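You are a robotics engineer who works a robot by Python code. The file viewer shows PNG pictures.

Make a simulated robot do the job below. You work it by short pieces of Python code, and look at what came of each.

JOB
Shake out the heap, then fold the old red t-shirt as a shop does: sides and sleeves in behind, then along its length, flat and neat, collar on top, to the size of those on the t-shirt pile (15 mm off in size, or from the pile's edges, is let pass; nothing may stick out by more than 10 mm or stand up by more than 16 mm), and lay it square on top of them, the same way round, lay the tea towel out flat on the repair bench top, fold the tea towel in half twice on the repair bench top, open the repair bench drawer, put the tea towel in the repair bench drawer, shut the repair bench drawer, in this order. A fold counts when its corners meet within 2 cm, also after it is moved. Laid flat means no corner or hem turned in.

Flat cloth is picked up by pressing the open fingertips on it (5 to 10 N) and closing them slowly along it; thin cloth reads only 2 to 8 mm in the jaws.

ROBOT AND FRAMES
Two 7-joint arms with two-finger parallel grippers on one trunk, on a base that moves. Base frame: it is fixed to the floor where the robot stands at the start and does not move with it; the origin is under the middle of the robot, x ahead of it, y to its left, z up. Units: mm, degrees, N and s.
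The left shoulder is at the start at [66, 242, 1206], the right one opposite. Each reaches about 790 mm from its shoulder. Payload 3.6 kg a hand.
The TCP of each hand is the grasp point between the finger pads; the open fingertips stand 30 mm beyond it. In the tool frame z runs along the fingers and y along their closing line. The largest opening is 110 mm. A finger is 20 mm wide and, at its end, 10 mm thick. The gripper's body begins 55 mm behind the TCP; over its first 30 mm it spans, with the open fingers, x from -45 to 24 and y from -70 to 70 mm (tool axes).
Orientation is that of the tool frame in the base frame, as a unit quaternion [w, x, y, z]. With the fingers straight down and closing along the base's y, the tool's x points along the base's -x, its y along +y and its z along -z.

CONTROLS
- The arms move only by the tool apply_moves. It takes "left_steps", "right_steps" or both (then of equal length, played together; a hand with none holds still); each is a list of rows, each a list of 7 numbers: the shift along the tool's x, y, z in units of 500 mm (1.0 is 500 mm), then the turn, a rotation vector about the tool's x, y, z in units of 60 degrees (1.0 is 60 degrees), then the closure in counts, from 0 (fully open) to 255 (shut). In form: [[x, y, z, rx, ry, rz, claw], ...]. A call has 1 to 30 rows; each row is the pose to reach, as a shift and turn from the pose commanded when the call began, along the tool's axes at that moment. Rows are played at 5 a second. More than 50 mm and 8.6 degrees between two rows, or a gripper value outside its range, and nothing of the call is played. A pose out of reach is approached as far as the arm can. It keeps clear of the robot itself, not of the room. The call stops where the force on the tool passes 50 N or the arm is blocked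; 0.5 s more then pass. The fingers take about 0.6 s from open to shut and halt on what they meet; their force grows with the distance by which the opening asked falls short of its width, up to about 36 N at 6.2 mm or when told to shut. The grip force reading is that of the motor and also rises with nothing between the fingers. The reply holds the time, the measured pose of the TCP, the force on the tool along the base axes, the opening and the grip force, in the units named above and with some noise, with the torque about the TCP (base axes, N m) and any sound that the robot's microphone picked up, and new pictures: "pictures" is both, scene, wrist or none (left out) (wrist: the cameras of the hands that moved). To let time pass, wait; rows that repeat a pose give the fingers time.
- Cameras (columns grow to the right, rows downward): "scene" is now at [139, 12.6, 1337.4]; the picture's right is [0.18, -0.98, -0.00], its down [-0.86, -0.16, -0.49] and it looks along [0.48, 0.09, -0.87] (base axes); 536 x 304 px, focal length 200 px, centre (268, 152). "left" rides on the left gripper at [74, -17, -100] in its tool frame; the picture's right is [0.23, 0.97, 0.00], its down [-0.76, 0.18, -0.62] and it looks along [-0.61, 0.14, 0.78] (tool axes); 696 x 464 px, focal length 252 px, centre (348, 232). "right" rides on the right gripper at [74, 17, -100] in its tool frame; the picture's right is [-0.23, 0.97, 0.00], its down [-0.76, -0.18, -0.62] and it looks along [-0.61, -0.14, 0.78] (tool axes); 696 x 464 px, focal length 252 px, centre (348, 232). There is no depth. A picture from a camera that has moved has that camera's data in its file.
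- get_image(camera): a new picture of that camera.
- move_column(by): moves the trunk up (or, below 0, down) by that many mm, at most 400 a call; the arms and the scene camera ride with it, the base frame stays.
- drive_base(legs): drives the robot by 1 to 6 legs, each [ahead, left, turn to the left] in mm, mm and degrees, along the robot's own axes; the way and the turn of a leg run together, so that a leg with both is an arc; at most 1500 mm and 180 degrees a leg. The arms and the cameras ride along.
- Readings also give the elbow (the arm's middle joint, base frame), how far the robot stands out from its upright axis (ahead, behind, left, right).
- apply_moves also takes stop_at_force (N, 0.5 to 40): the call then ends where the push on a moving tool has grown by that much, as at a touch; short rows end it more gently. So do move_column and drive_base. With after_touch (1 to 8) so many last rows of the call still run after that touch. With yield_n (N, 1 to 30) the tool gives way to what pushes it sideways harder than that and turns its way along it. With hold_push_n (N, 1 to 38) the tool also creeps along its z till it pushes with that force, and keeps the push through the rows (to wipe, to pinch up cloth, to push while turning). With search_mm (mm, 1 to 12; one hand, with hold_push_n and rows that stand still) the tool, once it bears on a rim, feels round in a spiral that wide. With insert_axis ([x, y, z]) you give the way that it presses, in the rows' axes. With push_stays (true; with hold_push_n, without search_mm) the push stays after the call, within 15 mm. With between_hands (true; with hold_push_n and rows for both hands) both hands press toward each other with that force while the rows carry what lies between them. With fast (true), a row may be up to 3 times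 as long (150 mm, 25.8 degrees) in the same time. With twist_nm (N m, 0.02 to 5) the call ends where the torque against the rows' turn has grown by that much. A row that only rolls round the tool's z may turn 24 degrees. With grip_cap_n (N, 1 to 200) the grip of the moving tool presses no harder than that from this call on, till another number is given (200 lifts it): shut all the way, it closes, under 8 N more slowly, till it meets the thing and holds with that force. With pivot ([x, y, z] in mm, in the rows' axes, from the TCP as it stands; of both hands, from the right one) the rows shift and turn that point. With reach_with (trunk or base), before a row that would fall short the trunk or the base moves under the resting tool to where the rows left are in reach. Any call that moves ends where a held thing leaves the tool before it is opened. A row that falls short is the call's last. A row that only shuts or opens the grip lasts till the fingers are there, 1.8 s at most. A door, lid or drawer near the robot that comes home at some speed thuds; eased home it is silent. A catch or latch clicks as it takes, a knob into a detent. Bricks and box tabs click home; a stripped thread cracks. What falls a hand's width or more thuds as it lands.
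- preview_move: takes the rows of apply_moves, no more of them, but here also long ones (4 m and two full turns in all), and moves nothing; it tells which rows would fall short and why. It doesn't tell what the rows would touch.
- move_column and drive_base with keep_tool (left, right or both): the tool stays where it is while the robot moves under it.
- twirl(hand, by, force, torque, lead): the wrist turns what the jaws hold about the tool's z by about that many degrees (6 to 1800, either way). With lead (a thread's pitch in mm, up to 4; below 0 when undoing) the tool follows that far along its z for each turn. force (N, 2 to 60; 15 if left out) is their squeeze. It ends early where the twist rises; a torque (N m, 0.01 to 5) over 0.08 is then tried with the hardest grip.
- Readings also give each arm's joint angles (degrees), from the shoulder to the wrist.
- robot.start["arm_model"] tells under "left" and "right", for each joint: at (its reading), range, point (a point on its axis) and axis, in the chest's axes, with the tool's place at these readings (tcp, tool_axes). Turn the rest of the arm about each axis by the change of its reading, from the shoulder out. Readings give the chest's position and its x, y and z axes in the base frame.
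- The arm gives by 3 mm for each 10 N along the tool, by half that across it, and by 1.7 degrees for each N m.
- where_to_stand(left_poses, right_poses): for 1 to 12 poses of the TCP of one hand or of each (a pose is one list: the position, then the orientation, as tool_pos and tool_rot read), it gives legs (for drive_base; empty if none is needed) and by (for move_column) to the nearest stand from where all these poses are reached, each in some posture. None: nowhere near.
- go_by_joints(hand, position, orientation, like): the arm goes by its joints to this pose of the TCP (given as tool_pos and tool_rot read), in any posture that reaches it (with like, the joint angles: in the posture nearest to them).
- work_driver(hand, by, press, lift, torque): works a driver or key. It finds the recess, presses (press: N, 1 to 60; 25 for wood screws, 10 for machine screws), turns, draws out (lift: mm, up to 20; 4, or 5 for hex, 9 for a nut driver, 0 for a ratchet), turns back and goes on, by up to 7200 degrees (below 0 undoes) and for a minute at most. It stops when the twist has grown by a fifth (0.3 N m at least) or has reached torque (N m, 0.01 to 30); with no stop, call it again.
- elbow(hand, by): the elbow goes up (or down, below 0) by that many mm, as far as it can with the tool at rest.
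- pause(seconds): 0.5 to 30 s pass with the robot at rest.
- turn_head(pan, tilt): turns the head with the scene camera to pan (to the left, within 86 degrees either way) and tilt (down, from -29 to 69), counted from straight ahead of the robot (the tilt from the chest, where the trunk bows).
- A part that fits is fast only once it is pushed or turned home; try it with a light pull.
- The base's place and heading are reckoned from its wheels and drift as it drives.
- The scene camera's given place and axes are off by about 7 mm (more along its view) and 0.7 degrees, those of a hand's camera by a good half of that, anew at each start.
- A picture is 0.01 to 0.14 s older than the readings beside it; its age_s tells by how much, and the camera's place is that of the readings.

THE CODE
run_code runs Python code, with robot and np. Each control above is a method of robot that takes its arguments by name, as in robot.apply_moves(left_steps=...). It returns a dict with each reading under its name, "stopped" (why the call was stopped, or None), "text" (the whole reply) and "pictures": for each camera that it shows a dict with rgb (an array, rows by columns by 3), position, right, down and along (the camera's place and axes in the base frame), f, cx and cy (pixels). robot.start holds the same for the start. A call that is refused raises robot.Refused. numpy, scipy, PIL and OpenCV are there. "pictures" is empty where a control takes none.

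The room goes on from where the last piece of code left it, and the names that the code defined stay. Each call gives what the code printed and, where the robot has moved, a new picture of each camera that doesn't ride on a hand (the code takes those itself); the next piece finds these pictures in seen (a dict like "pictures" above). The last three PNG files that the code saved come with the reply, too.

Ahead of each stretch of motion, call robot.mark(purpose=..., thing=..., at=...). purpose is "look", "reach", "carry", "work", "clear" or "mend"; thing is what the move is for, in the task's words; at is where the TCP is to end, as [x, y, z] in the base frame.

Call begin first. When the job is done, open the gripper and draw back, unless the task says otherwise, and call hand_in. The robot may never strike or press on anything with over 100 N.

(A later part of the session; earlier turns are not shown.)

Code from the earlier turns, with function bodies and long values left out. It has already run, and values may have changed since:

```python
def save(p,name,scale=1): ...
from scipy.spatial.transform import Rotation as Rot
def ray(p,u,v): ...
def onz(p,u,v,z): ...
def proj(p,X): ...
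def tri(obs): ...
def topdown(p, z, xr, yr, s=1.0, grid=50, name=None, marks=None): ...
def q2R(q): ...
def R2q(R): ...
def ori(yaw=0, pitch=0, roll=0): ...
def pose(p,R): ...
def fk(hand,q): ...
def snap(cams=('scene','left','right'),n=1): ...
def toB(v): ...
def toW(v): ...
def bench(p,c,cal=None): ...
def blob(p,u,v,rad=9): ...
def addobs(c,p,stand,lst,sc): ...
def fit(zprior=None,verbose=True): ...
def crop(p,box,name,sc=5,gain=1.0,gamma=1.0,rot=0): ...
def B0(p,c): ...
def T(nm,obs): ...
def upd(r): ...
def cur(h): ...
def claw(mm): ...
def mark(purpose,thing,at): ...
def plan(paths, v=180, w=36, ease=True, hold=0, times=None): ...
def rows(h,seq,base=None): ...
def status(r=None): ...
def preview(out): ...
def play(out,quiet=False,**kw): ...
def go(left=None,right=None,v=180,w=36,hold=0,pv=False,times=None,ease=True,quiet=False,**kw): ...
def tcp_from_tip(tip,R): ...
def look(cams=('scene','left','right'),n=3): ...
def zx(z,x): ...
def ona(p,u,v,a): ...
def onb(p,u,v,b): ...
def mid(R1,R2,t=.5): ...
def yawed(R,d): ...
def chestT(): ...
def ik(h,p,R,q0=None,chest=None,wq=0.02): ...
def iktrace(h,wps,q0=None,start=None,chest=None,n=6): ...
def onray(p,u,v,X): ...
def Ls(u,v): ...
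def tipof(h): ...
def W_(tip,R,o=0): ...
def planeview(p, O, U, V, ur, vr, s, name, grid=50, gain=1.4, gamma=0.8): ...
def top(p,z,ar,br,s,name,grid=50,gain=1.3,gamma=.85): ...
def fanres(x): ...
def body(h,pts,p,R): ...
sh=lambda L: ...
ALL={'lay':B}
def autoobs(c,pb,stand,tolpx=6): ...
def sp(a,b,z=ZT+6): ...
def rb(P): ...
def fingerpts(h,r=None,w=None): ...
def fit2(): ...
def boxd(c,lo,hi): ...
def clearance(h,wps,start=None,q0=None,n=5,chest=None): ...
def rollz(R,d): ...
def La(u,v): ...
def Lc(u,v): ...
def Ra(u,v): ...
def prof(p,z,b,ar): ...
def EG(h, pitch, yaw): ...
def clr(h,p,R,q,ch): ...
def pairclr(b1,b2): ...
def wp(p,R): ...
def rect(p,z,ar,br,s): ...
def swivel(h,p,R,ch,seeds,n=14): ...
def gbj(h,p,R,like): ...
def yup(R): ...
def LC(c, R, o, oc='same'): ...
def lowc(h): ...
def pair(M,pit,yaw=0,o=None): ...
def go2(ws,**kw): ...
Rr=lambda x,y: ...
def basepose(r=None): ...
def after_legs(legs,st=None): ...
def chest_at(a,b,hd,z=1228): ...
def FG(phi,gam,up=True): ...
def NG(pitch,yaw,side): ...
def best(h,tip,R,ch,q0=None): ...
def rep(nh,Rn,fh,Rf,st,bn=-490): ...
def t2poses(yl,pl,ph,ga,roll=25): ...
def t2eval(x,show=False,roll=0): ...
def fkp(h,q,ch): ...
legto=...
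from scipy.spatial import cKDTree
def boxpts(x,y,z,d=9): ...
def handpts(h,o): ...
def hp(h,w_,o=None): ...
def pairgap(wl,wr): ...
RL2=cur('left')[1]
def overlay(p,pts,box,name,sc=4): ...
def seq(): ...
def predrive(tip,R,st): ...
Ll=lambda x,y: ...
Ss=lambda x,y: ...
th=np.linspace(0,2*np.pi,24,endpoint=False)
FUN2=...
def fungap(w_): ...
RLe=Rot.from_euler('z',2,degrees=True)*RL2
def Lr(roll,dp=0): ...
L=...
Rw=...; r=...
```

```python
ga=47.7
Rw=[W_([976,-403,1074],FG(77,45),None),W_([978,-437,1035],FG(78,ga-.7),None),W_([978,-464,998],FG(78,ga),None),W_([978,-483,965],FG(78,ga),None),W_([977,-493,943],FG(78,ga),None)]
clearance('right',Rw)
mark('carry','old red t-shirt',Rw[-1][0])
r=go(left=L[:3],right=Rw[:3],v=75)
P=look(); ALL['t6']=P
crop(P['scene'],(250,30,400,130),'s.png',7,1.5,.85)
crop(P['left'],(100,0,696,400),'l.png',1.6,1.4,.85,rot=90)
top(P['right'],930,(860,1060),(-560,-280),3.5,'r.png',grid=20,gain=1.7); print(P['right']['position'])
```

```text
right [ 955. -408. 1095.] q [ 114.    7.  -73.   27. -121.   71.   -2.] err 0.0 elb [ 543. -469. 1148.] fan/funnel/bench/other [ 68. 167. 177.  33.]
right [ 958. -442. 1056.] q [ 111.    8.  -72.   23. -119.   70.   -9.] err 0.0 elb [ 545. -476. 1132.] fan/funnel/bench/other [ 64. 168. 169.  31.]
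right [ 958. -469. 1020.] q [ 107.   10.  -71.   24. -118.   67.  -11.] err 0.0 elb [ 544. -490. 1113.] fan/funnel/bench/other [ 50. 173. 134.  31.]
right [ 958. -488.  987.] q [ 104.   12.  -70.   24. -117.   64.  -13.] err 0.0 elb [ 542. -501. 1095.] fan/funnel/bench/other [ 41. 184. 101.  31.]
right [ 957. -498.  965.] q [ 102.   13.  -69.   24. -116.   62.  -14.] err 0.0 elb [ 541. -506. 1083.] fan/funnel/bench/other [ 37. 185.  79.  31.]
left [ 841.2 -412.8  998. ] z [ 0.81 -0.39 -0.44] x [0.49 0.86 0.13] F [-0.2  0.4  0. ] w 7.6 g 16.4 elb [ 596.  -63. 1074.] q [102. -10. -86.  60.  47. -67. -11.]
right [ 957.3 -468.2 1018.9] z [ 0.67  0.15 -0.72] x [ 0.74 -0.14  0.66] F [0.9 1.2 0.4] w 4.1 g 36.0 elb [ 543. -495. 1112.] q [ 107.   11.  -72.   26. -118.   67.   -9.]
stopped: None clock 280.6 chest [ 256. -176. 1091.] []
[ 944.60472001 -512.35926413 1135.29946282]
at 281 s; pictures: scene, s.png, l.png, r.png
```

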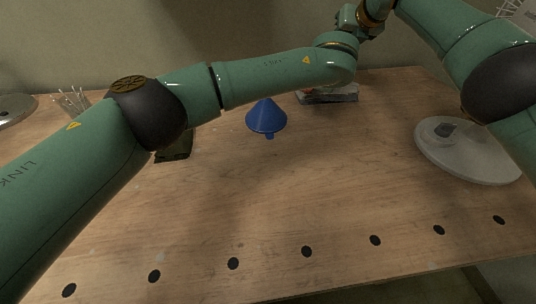

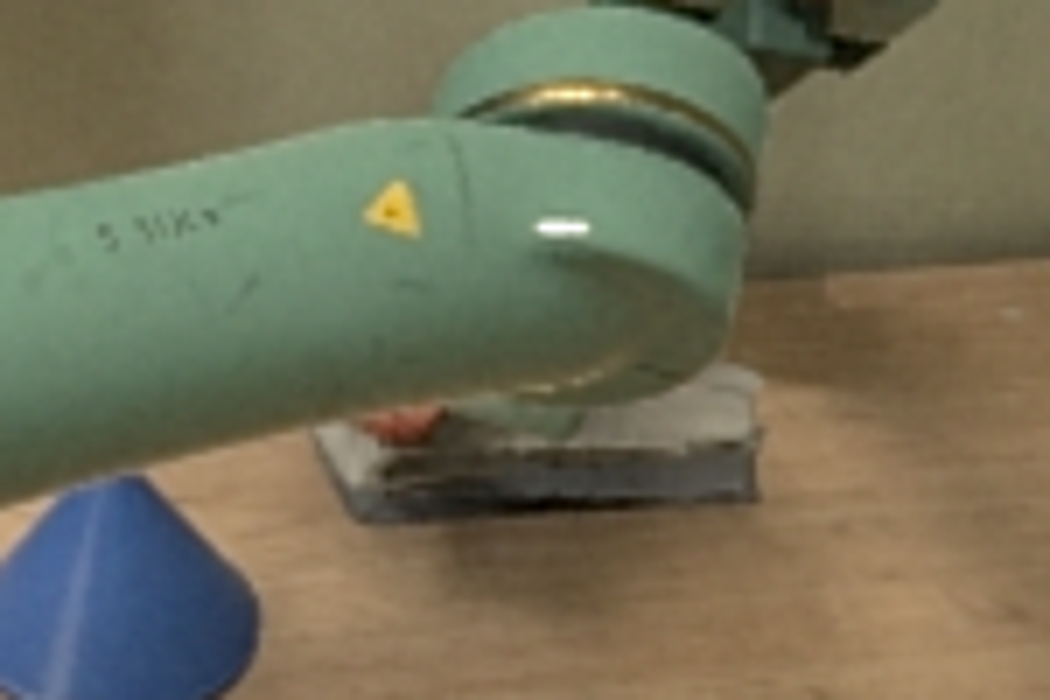

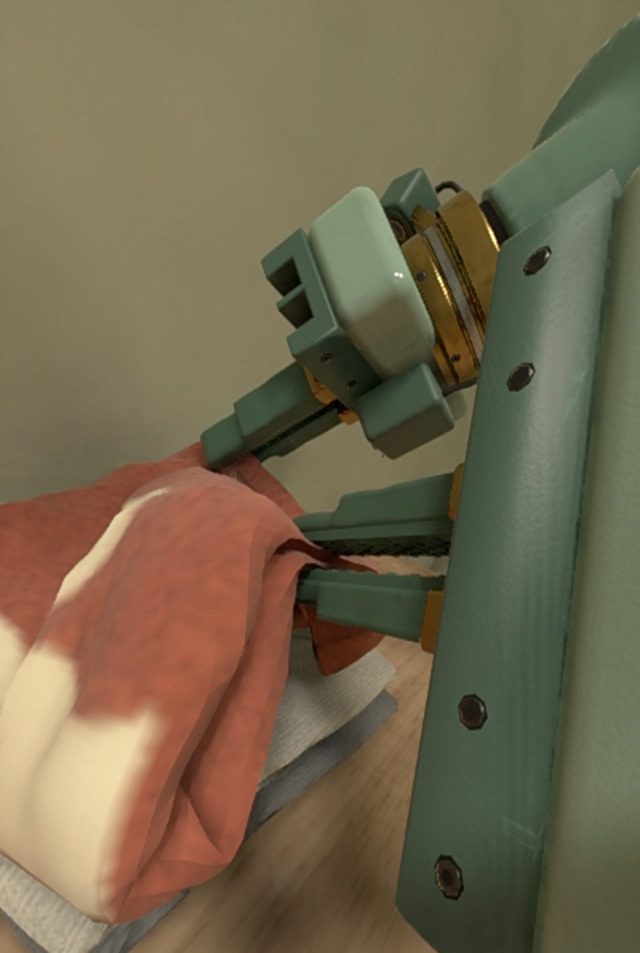

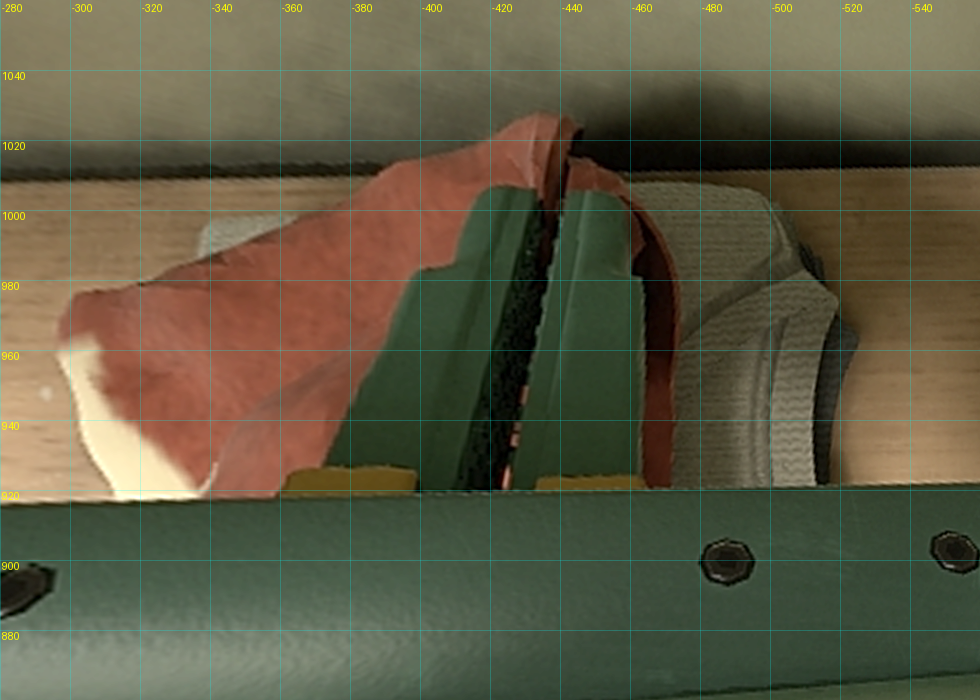

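```python
Ll=lambda x,y:(P['left'],(953.6-y)/1.6+100,x/1.6)
Ss=lambda x,y:(P['scene'],x/7+250,y/7+30)
T('near fold',[Ll(115,918),Ss(368,428)])
print('hem corner',ona(P['left'],*Ll(325,672)[1:],850).round())
L[3]=W_([867,-447,961],Lr(4),None); L[4]=W_([866,-461,942],Lr(0),None)
Rw[3]=W_([979,-487,966],FG(78,47.5),None); Rw[4]=W_([978,-494,944],FG(78,47.5),None)
r=go(left=L[3:],right=Rw[3:],v=50)
P=look(); ALL['t7']=P
crop(P['scene'],(250,30,400,130),'s.png',7,1.5,.85)
crop(P['left'],(100,0,696,400),'l.png',1.6,1.4,.85,rot=90)
top(P['right'],935,(860,1060),(-560,-280),3.5,'r.png',grid=20,gain=1.7); print(P['right']['position'])
```

```text
near fold [ 829.8 -340.6  941.8] [1.3, 1.3]
hem corner [ 850. -436.  941.]
left [ 842.2 -447.   952.3] z [ 0.81 -0.45 -0.38] x [ 0.49  0.87 -0.  ] F [-0.5  1.1  0.2] w 7.6 g 15.9 elb [ 578.  -94. 1042.] q [ 95. -16. -88.  49.  34. -55.  -4.]
right [ 958.  -498.7  966. ] z [ 0.68  0.15 -0.72] x [ 0.74 -0.14  0.66] F [1.  1.  0.4] w 4.1 g 36.1 elb [ 540. -508. 1084.] q [ 102.   14.  -70.   24. -115.   62.  -14.]
stopped: None clock 282.6 chest [ 256. -176. 1091.] []
[ 944.70761508 -543.02938909 1082.30547077]
at 283 s; pictures: scene, s.png, l.png, r.png
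```

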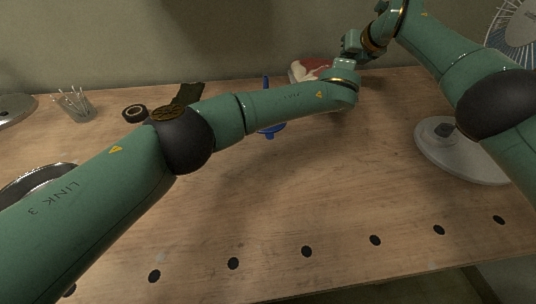

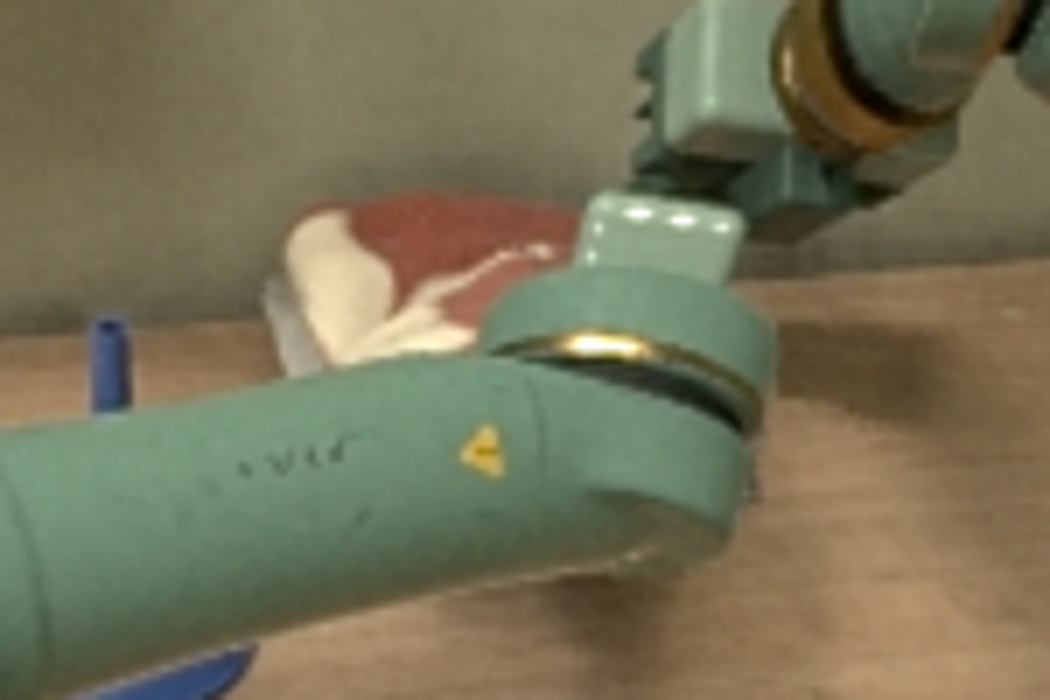

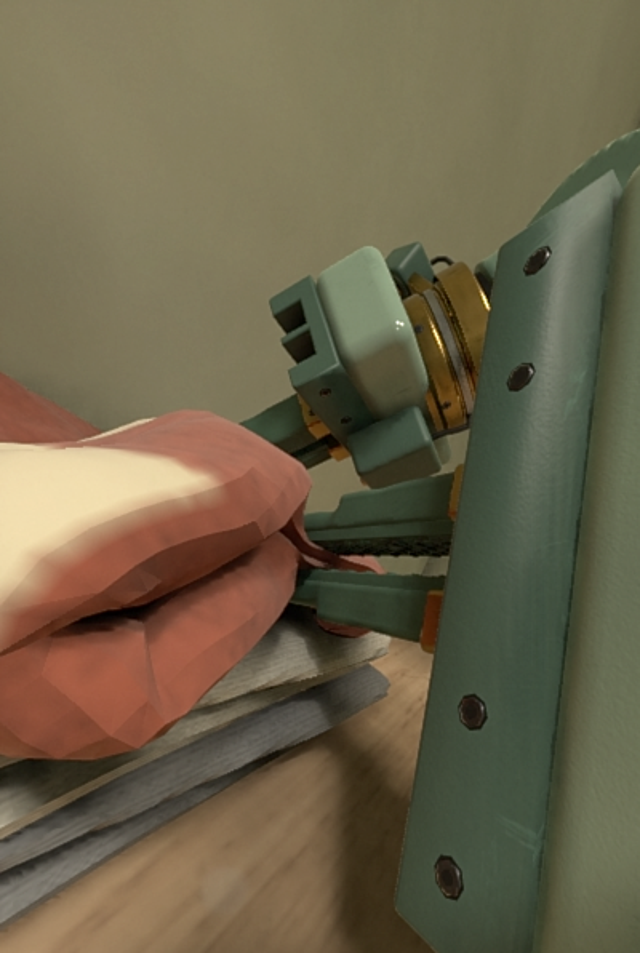

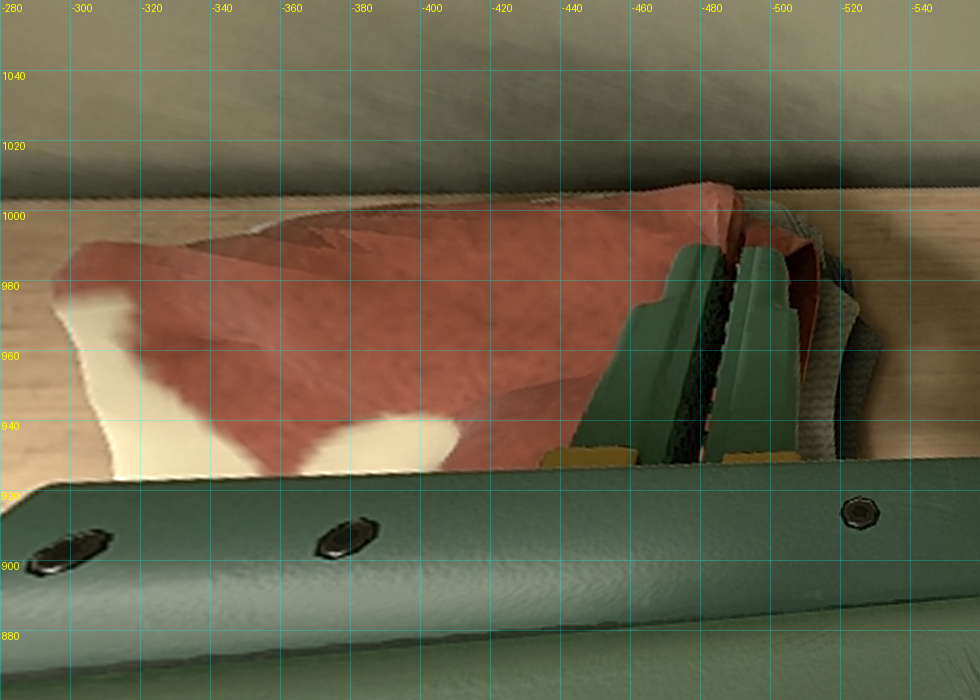

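```python
mark('carry','old red t-shirt',W_([868,-468,939],Lr(0))[0])
r=go(left=[W_([868,-468,939],Lr(0),None)],right=[W_([979,-492,937],FG(80,47.5),None)],times=[.6],quiet=True)
print(toB(r['left_force']).round(1),toB(r['right_force']).round(1))
Rl=cur('left')[1]; c0=lowc('left'); zh=Rl.apply([0,0,1]); zh=zh*[1,1,0]/np.linalg.norm(zh[:2])
L=[LC(c0,Rl,34),LC(c0-zh*22+[0,0,-1],Rl,34),LC(c0-zh*48+[0,-8,2],Rl,34)]
print('gaps',[fungap(w_) for w_ in L],[pairgap(w_,(*cur('right'),4)) for w_ in L],[hp('left',w_)[:,2].min().round() for w_ in L])
r=go(left=L,pv=True); print(r['text'])
if 'every row is in reach' in r['text'] and min(fungap(w_) for w_ in L)>15:
    mark('clear','old red t-shirt',L[-1][0])
    r=go(left=L[:1],times=[.4],quiet=True); r=go(left=L[1:],times=[.5,.4])
P=look(); ALL['t8']=P
crop(P['left'],(100,0,696,400),'l.png',1.6,1.4,.85,rot=90)
top(P['right'],935,(860,1060),(-560,-280),3.5,'r.png',grid=20,gain=1.7); print(P['right']['position'])
```

```text
[-0.4  1.   0.2] [1.1 0.8 1.1]
gaps [47.6, 43.5, 45.7] [3.7, 17.5, 32.5] [np.float64(918.0), np.float64(917.0), np.float64(920.0)]
rows 3
PREVIEW every row is in reach
every row is in reach
left [ 805.7 -440.4  964.9] z [ 0.81 -0.46 -0.37] x [ 0.49  0.87 -0.01] F [0.1 0.6 0.2] w 33.5 g 0.0 elb [ 589.  -71. 1043.] q [ 96. -12. -88.  64.  35. -66.   4.]
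right [ 959.2 -495.8  958.8] z [ 0.67  0.14 -0.73] x [ 0.74 -0.12  0.66] F [0.9 0.8 0.9] w 4.1 g 35.6 elb [ 542. -500. 1082.] q [ 102.   12.  -71.   23. -116.   61.  -14.]
stopped: None clock 285.9 chest [ 256. -176. 1091.] []
[ 946.84810715 -536.73904914 1076.74205159]
at 288 s; pictures: scene, l.png, r.png
```

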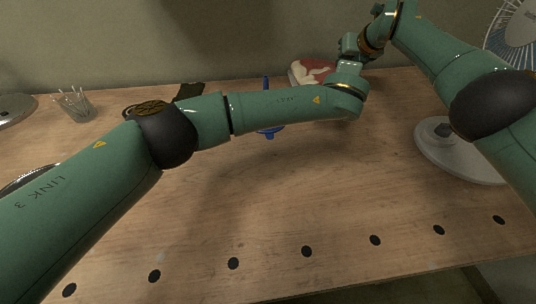

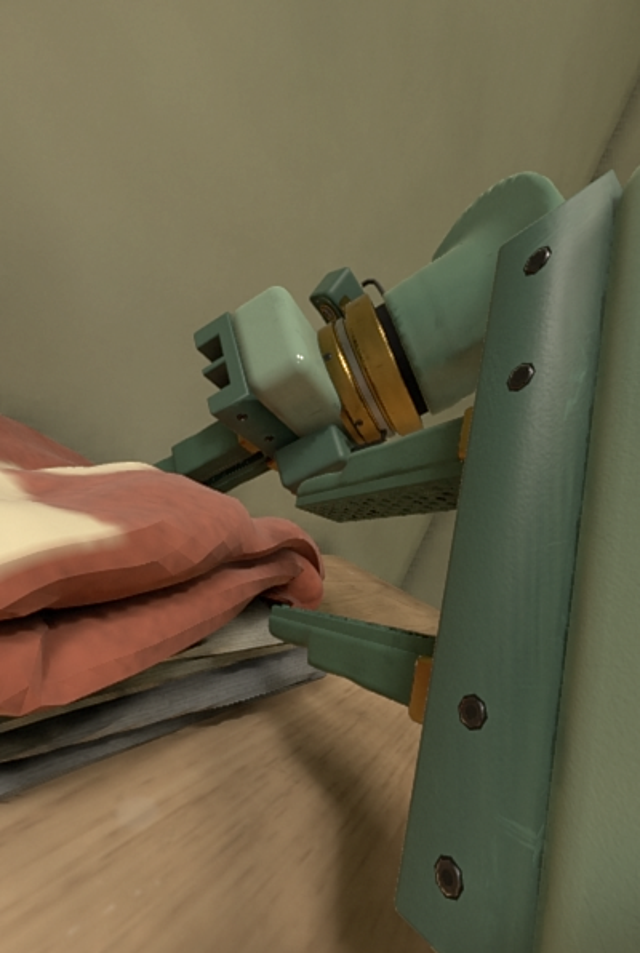

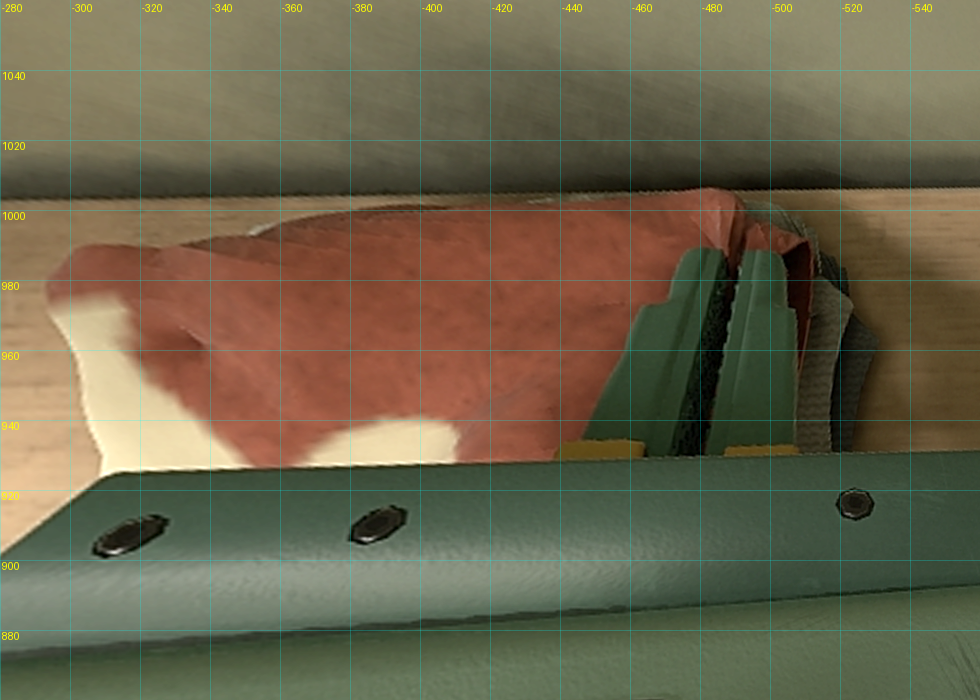

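```python
p_,R_=cur('right')
mark('clear','old red t-shirt',p_+[-8,0,85])
r=play({'right':[(p_+[0,-4,-1],R_,255),(p_+[0,-9,-1],R_,claw(16)),(p_+[0,-12,-1],R_,claw(28))]},quiet=True); print(r['stopped'])
if r['stopped']: r=play({'right':[(p_+[0,-12,-1],R_,claw(28))]*2},quiet=True)
pl,Rl=cur('left')
L=[(pl+[-12,2,15],Rl,34),(pl+[-40,10,70],Rl,34)]; Rw=[(p_+[-3,-12,25],R_,28),(p_+[-10,5,95],FG(82,48),28)]
print([pairgap(a,b) for a,b in zip(L,Rw)],[fungap(a) for a in L]); clearance('right',Rw)
r=go(left=L,right=Rw,pv=True); print(r['text'])
if 'every row is in reach' in r['text']:
    r=go(left=L,right=Rw,v=130,quiet=True)
    r=upd(robot.drive_base(legs=legto(55,-120,-6))); status(); print(np.round(basepose(),1))
    P=look(); ALL['p0']=P
    top(P['right'],940,(790,1050),(-580,-280),3.5,'r.png',grid=20,gain=1.6); print(P['right']['position'])
    top(P['left'],930,(790,1050),(-580,-280),3.5,'l.png',grid=20,gain=1.4); print(P['left']['position'])
```

```text
None
[47.4, 71.1] [54.6, 70.1]
right [ 956. -508.  984.] q [ 104.   13.  -71.   22. -115.   64.  -17.] err 0.0 elb [ 542. -503. 1096.] fan/funnel/bench/other [ 38. 191.  79.  30.]
right [ 949. -491. 1054.] q [ 111.   12.  -74.   25. -119.   72.  -14.] err 0.0 elb [ 539. -500. 1133.] fan/funnel/bench/other [ 34. 203. 114.  34.]
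rows 4
PREVIEW every row is in reach
every row is in reach
left [ 662.4 -368.9 1034.7] z [ 0.83 -0.43 -0.37] x [ 0.46  0.89 -0.01] F [-0.2  0.6  0.1] w 33.5 g 0.0 elb [ 482.   -1. 1071.] q [101.  -9. -82.  77.  44. -82.   6.]
right [ 847.7 -422.2 1053.5] z [ 0.67  0.12 -0.73] x [ 0.74 -0.06  0.66] F [1.1 0.6 0.5] w 27.9 g 0.0 elb [ 437. -453. 1132.] q [ 111.   14.  -75.   28. -119.   72.  -12.]
stopped: None clock 291.9 chest [ 144. -132. 1091.] []
[  57.2 -122.    -6.2]
[ 836.3221025  -457.98467711 1173.00077734]
[ 609.78009839 -260.9626726  1056.16823895]
at 292 s; pictures: scene, r.png, l.png
```

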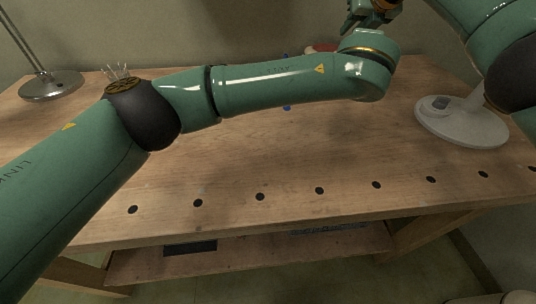

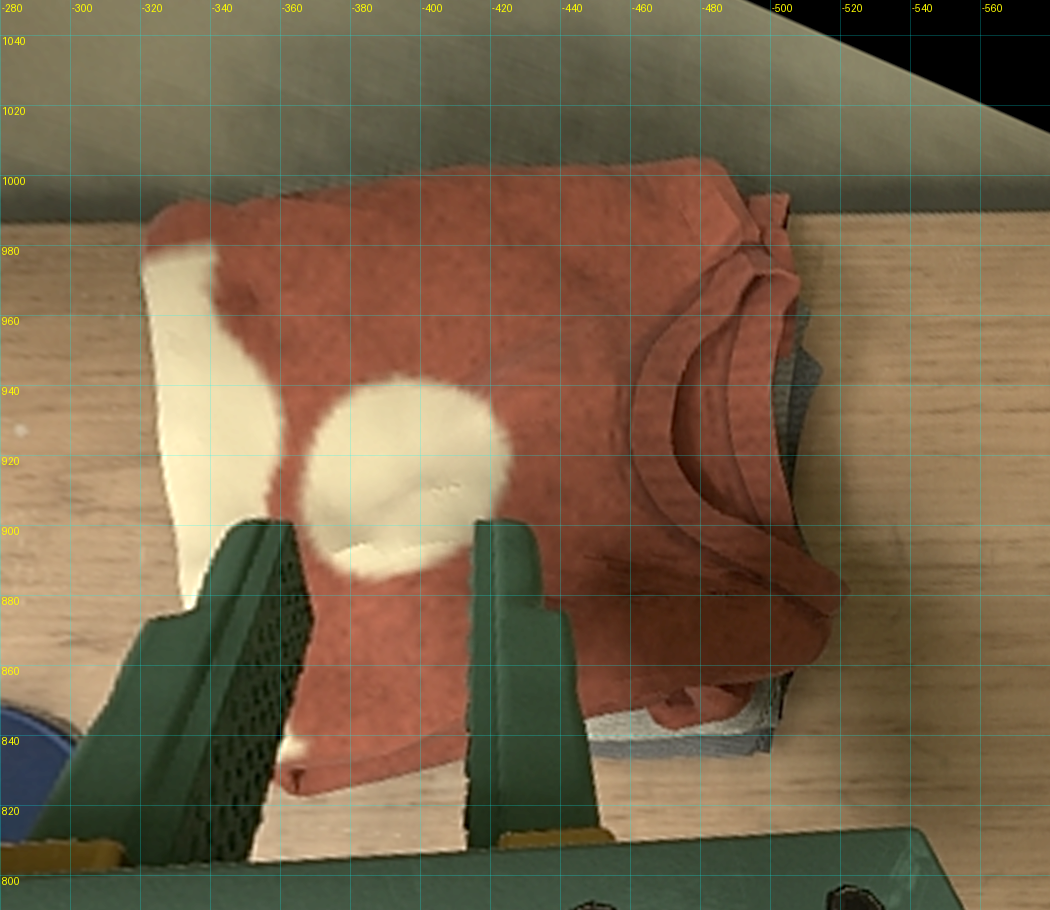

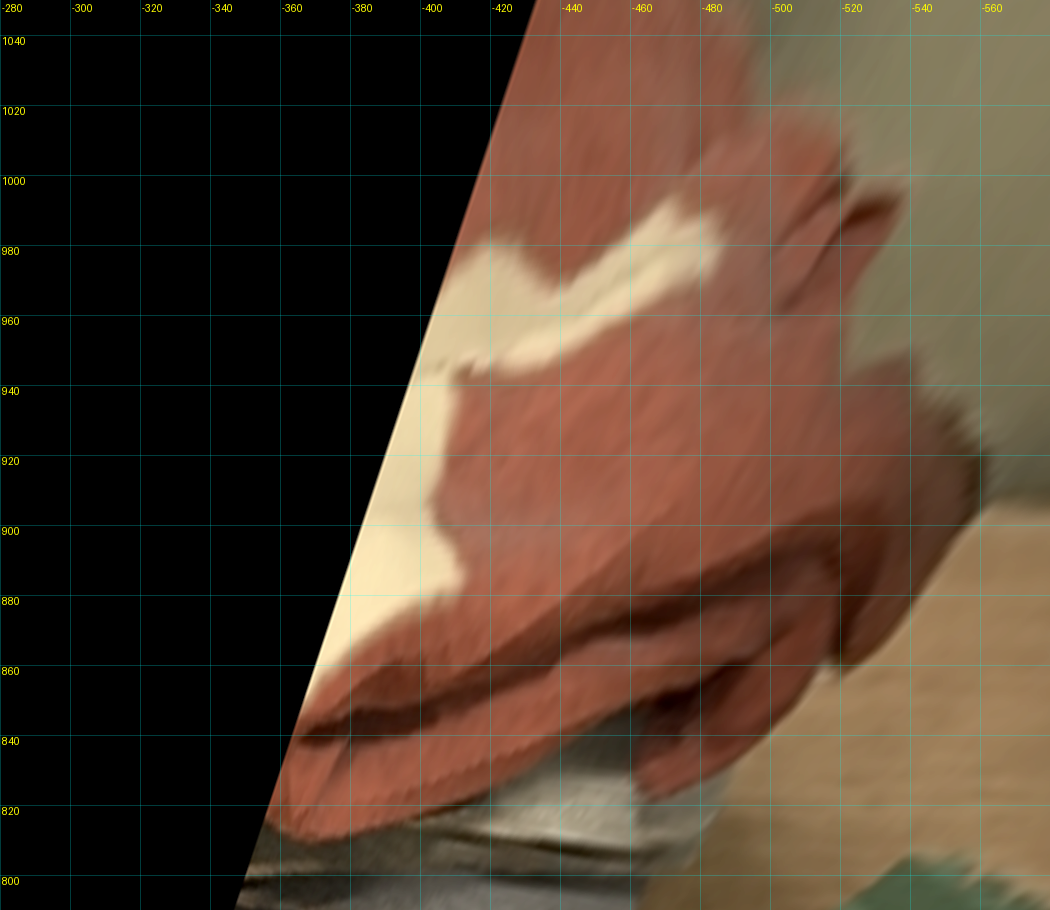

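```python
u,v=proj(P['left'],np.array([850,-440,935.])); crop(P['left'],(int(u-60),max(0,int(v-75)),int(u+50),int(v+60)),'l.png',8,1.6,.85,rot=90); print(u,v)
u,v=proj(P['right'],np.array([865,-485,935.])); crop(P['right'],(int(u-55),int(v-45),int(u+55),int(v+45)),'r.png',9,2.0,.8); print(u,v)
planeview(P['left'],[845,0,0],[0,-1,0],[0,0,1],(330,560),(870,1000),4.5,'l2.png',20)
```

```text
334.20762059703054 84.9032680101804
449.5811126580445 202.6123664033506
at 292 s; pictures: l.png, r.png, l2.png
```

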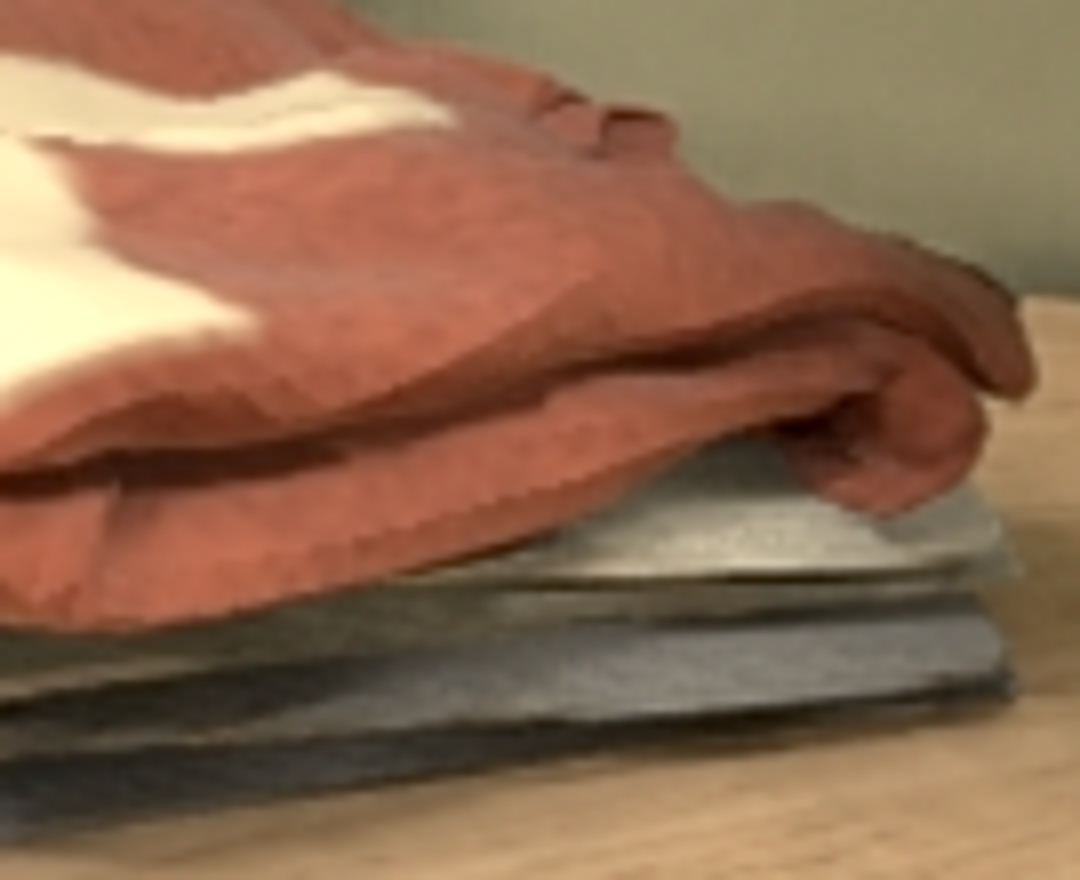

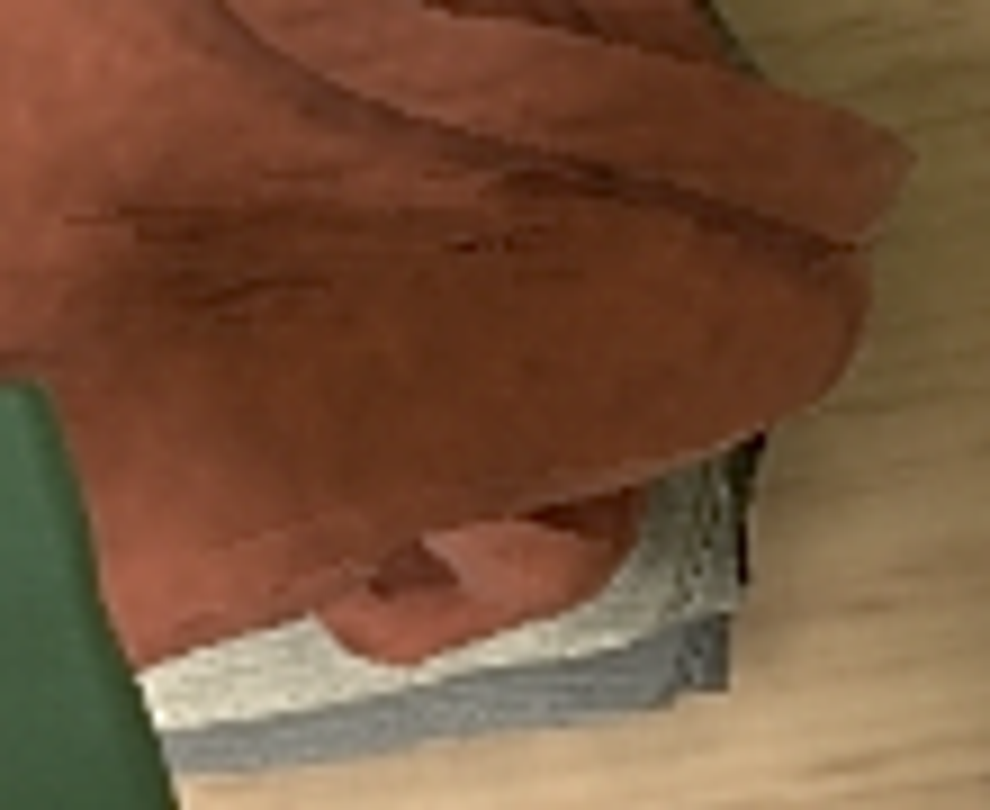

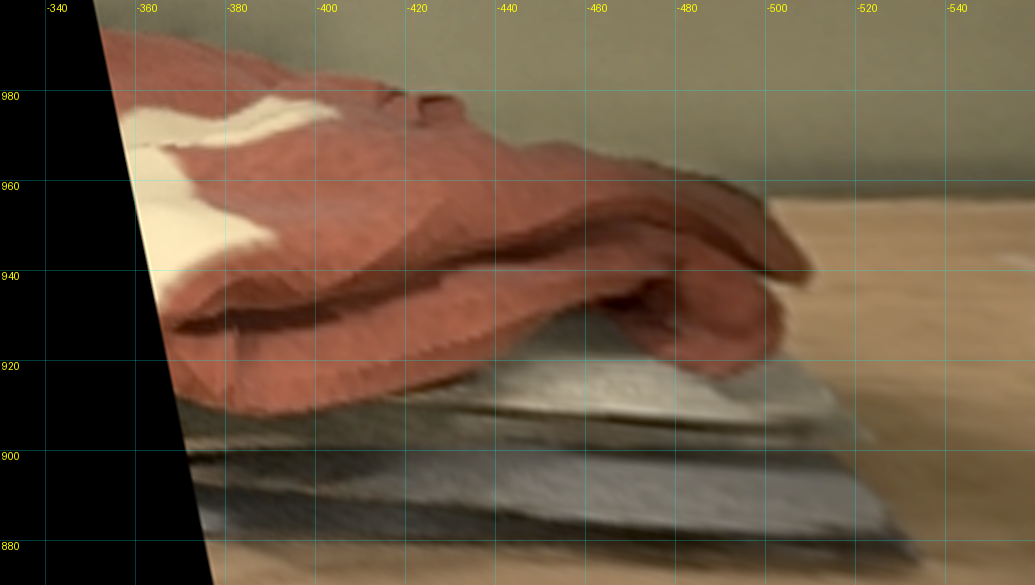

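```python
RS=FG(90,42); RLn=zx([.35,-.3,-.88],[0,1,0])
pl,Rl=cur('left')
L=[([630,-250,1075],mid(Rl,RLn,.35),34),([590,-110,1085],mid(Rl,RLn,.8),34),([570,-50,1080],RLn,34)]
Rw=[W_([850,-432,1025],FG(85,46),15),W_([828,-446,975],FG(88,43),0),W_([822,-450,932],RS,0)]
sw=[W_([850,-451,928],RS,0),W_([851,-490,929],RS,0),W_([849,-530,931],RS,0)]
print([pairgap(a,b) for a,b in zip(L,Rw)],[fungap(a) for a in L]); clearance('left',L); clearance('right',Rw+sw)
r=go(left=L+[L[-1]]*3,right=Rw+sw,pv=True); print(r['text'])
if 'every row is in reach' in r['text']:
    mark('mend','old red t-shirt',Rw[-1][0])
    r=go(left=L,right=Rw,v=200)
    P=look(); ALL['p1']=P
    top(P['right'],928,(790,950),(-560,-360),5,'r.png',grid=10,gain=1.9); print(P['right']['position'])
    planeview(P['scene'],[845,0,0],[0,-1,0],[0,0,1],(300,560),(870,1020),4,'s.png',20); print(P['scene']['position'])
```

```text
[110.9, 257.8, 327.5] [129.5, 200.9, 250.9]
left [ 630 -250 1075] q [ 105.    9.  -72.  100.   76. -103.   16.] err 0.0 elb [ 502.   95. 1097.] fan/funnel/bench/other [224. 133. 114. 116.]
left [ 590 -110 1085] q [ 111.   32.  -67.  113.  113. -111.   24.] err 0.0 elb [ 479.  216. 1128.] fan/funnel/bench/other [346. 147. 161. 125.]
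left [ 570  -50 1080] q [ 112.   42.  -67.  116.  126. -112.   24.] err 0.0 elb [ 454.  267. 1130.] fan/funnel/bench/other [470. 229. 178. 155.]
right [ 829. -434. 1046.] q [ 109.   24.  -78.   48. -126.   71.    2.] err 0.0 elb [ 421. -504. 1119.] fan/funnel/bench/other [ 65. 125. 167. 116.]
right [ 806. -447.  995.] q [ 103.   33.  -80.   65. -134.   65.   14.] err 0.0 elb [ 398. -549. 1086.] fan/funnel/bench/other [ 44. 126. 115. 139.]
right [ 800. -450.  952.] q [  99.   35.  -81.   69. -139.   61.   19.] err 0.0 elb [ 390. -558. 1064.] fan/funnel/bench/other [ 45. 113.  73. 183.]
right [ 828. -451.  948.] q [  98.   29.  -80.   57. -135.   58.   13.] err 0.0 elb [ 408. -530. 1062.] fan/funnel/bench/other [ 49. 104.  69. 160.]
right [ 829. -490.  949.] q [  98.   31.  -78.   53. -130.   56.    6.] err 0.0 elb [ 403. -539. 1062.] fan/funnel/bench/other [ 37. 110.  69. 159.]
right [ 827. -530.  951.] q [  98.   33.  -76.   49. -125.   55.   -2.] err 0.0 elb [ 397. -548. 1063.] fan/funnel/bench/other [ 11. 143.  70. 159.]
rows 13
PREVIEW every row is in reach
every row is in reach
left [ 569.3  -49.9 1081.1] z [ 0.35 -0.31 -0.89] x [ 0.11  0.95 -0.28] F [-0.   0.6  0. ] w 33.5 g 0.0 elb [ 455.  266. 1126.] q [ 110.   41.  -65.  116.  127. -114.   25.]
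right [ 799.  -450.   952.4] z [ 0.74 -0.   -0.67] x [ 0.67 -0.    0.74] F [1.2 0.2 0.5] w 0.0 g 28.1 elb [ 389. -559. 1065.] q [  99.   35.  -82.   70. -139.   61.   20.]
stopped: None clock 294.2 chest [ 144. -132. 1091.] []
[ 773.88707351 -468.37444348 1073.53801107]
[ 266.93636409 -137.91778832 1237.75603052]
at 294 s; pictures: scene, r.png, s.png
```

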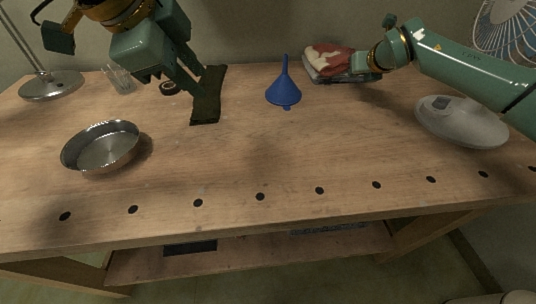

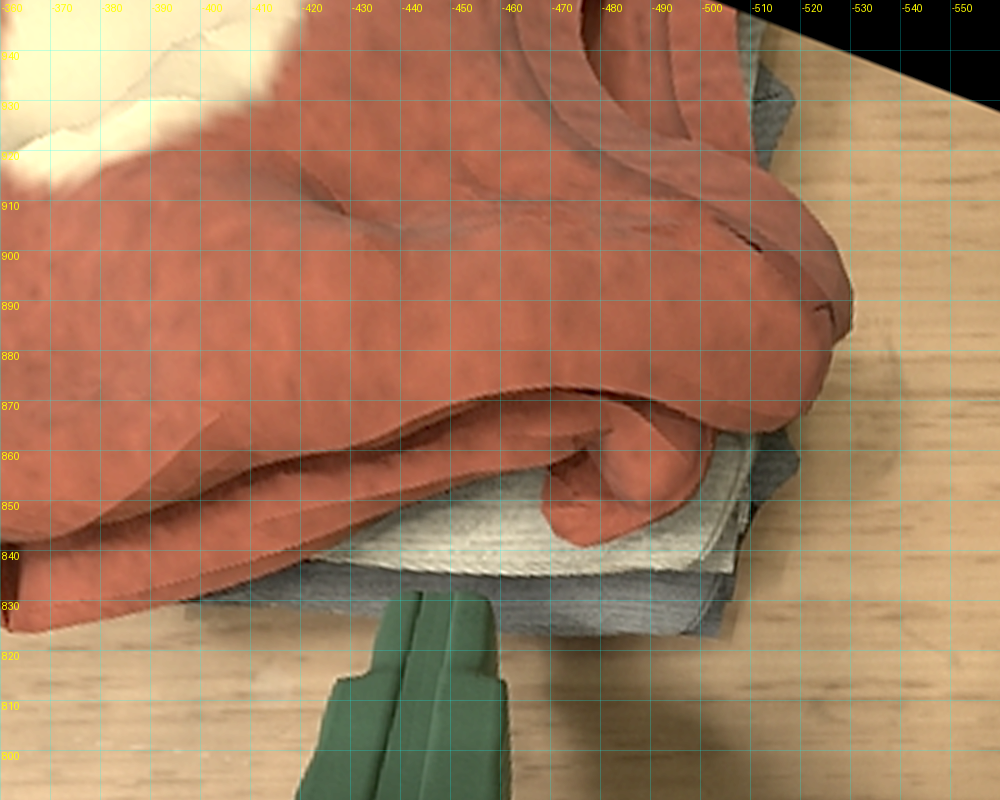

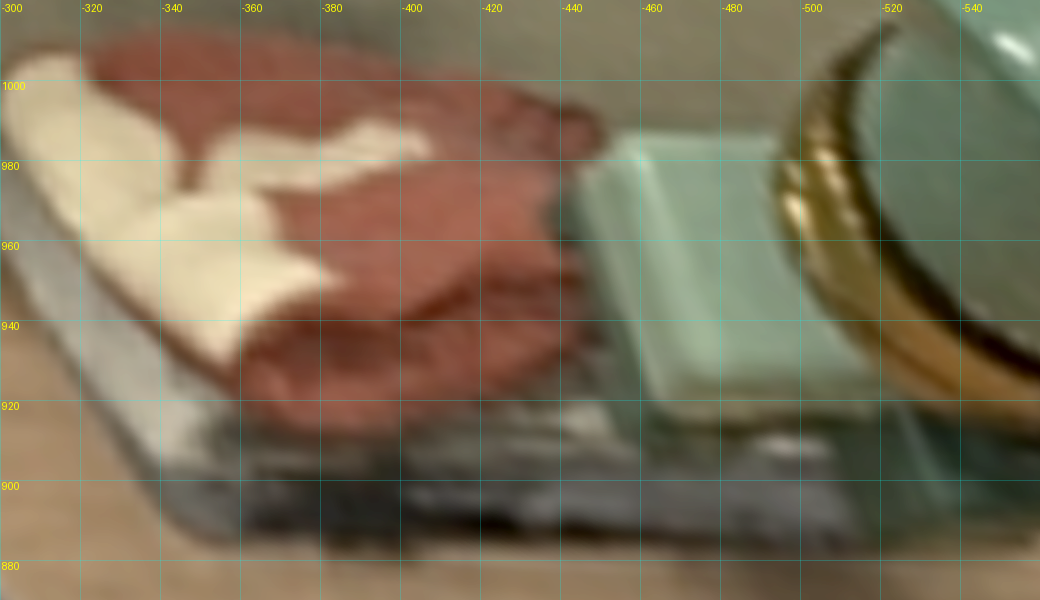

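```python
sw=[W_([851,-454,929.5],RS,0),W_([853,-485,930],FG(97,42),0),W_([853,-516,931],FG(106,42),0)]
clearance('right',sw)
r=go(right=sw,pv=True); print(r['text'])
if 'every row is in reach' in r['text']:
    mark('mend','old red t-shirt',sw[-1][0])
    r=go(right=sw,times=[.6,.7,.7])
    P=look(); ALL['p2']=P
    top(P['right'],932,(790,950),(-560,-360),5,'r.png',grid=10,gain=1.9); print(P['right']['position'])
    planeview(P['scene'],[845,0,0],[0,-1,0],[0,0,1],(300,560),(870,1020),4,'s.png',20)
```

```text
right [ 829. -454.  950.] q [  99.   29.  -80.   56. -134.   57.   13.] err 0.0 elb [ 408. -529. 1064.] fan/funnel/bench/other [ 49. 107.  71. 159.]
right [ 831. -483.  950.] q [ 100.   29.  -83.   54. -136.   57.    9.] err 0.0 elb [ 407. -531. 1069.] fan/funnel/bench/other [ 48. 110.  63. 157.]
right [ 831. -510.  950.] q [ 101.   30.  -86.   54. -141.   58.    7.] err 0.0 elb [ 406. -534. 1073.] fan/funnel/bench/other [ 43. 128.  53. 157.]
rows 4
PREVIEW every row is in reach
every row is in reach
left [ 569.4  -50.1 1080.9] z [ 0.35 -0.3  -0.89] x [ 0.11  0.95 -0.28] F [-0.   0.7  0.1] w 33.5 g 0.0 elb [ 456.  265. 1126.] q [ 110.   41.  -65.  116.  127. -114.   25.]
right [ 831.1 -510.2  949.6] z [ 0.74 -0.18 -0.64] x [0.67 0.21 0.71] F [1.6 0.6 1. ] w 0.0 g 28.2 elb [ 406. -534. 1073.] q [ 101.   30.  -86.   54. -141.   58.    7.]
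stopped: None clock 296.6 chest [ 144. -132. 1091.] []
[ 806.03585929 -494.4139146  1071.74337565]
at 297 s; pictures: scene, r.png, s.png
```

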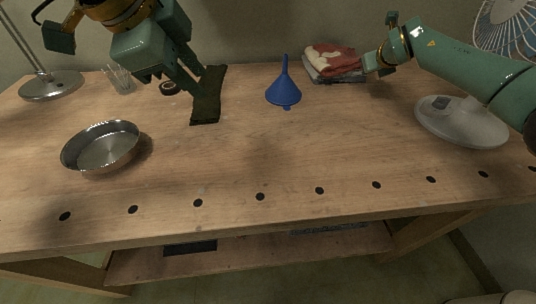

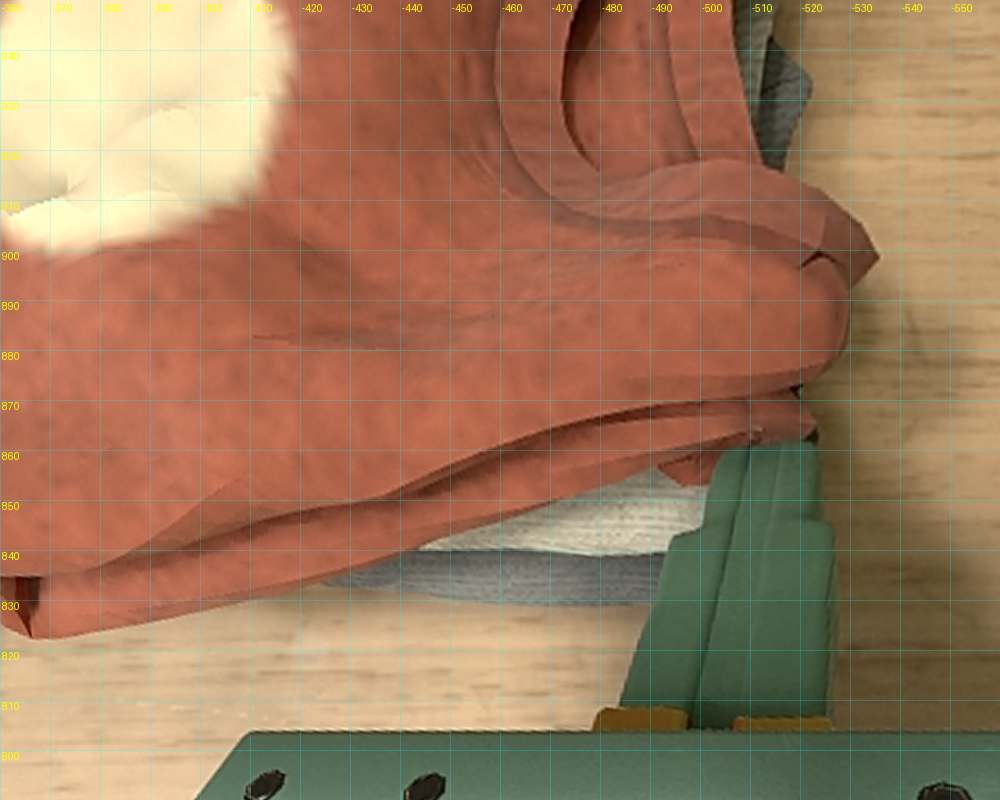

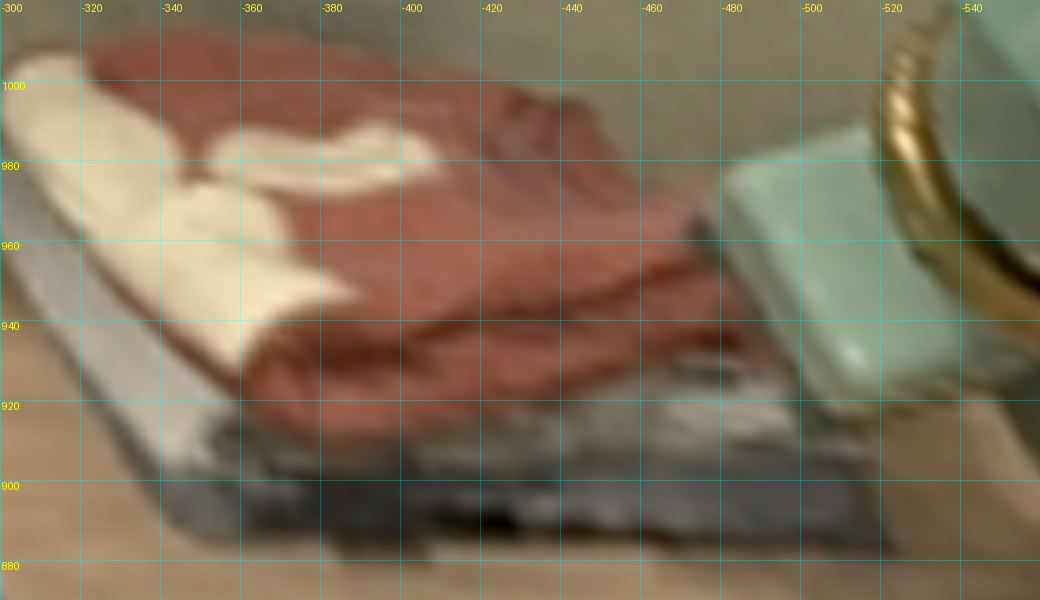

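```python
RG=EG('left',32,4); Rc=cur('right')[1]
Rw=[W_([826,-510,940],Rc,0),W_([808,-490,958],mid(Rc,RG,.5),25),LC([822,-472,934],RG,52)]
clearance('right',Rw+[LC([868,-470,929],RG,52),W_([860,-465,985],RG)]); print([hp('right',w_)[:,2].min().round() for w_ in Rw])
r=go(right=Rw,pv=True); print(r['text'])
if 'every row is in reach' in r['text']:
    mark('mend','old red t-shirt',Rw[-1][0])
    r=go(right=Rw,w=40)
    P=look(); ALL['p3']=P
    planeview(P['right'],[855,0,0],[0,-1,0],[0,0,1],(340,560),(880,1010),4.5,'r.png',10); print(P['right']['position'])
    top(P['right'],932,(790,950),(-560,-360),5,'r2.png',grid=10,gain=1.6)
```

```text
right [ 804. -505.  959.] q [ 102.   36.  -87.   66. -145.   63.   12.] err 0.0 elb [ 388. -562. 1079.] fan/funnel/bench/other [ 36. 145.  54. 162.]
right [ 783. -487.  975.] q [ 107.   43.  -95.   80. -145.   53.  -14.] err 0.0 elb [ 363. -591. 1095.] fan/funnel/bench/other [ 33. 148.  53. 188.]
right [ 810. -473.  972.] q [ 110.   39. -103.   70. -126.   36.  -57.] err 0.0 elb [ 377. -575. 1106.] fan/funnel/bench/other [ 26. 136.  51. 175.]
right [ 856. -471.  967.] q [ 106.   28. -100.   50. -110.   33.  -75.] err 0.0 elb [ 411. -527. 1092.] fan/funnel/bench/other [ 28. 120.  50. 129.]
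right [ 835. -467. 1001.] q [ 112.   34. -102.   61. -117.   37.  -68.] err 0.0 elb [ 394. -551. 1116.] fan/funnel/bench/other [ 31. 122.  57. 134.]
[np.float64(930.0), np.float64(936.0), np.float64(926.0)]
rows 13
PREVIEW every row is in reach
every row is in reach
left [ 569.8  -49.5 1080.7] z [ 0.35 -0.3  -0.89] x [ 0.11  0.95 -0.28] F [0.  0.8 0.1] w 33.5 g 0.0 elb [ 455.  266. 1126.] q [ 110.   41.  -65.  116.  127. -114.   25.]
right [ 810.3 -473.   972.9] z [ 0.85  0.06 -0.53] x [-0.07  1.    0.  ] F [1.3 0.8 1. ] w 51.9 g 0.0 elb [ 376. -576. 1108.] q [ 111.   39. -104.   71. -126.   35.  -57.]
stopped: None clock 299.5 chest [ 144. -132. 1091.] []
[ 729.23810096 -403.86800344 1039.9315975 ]
at 299 s; pictures: scene, r.png, r2.png
```

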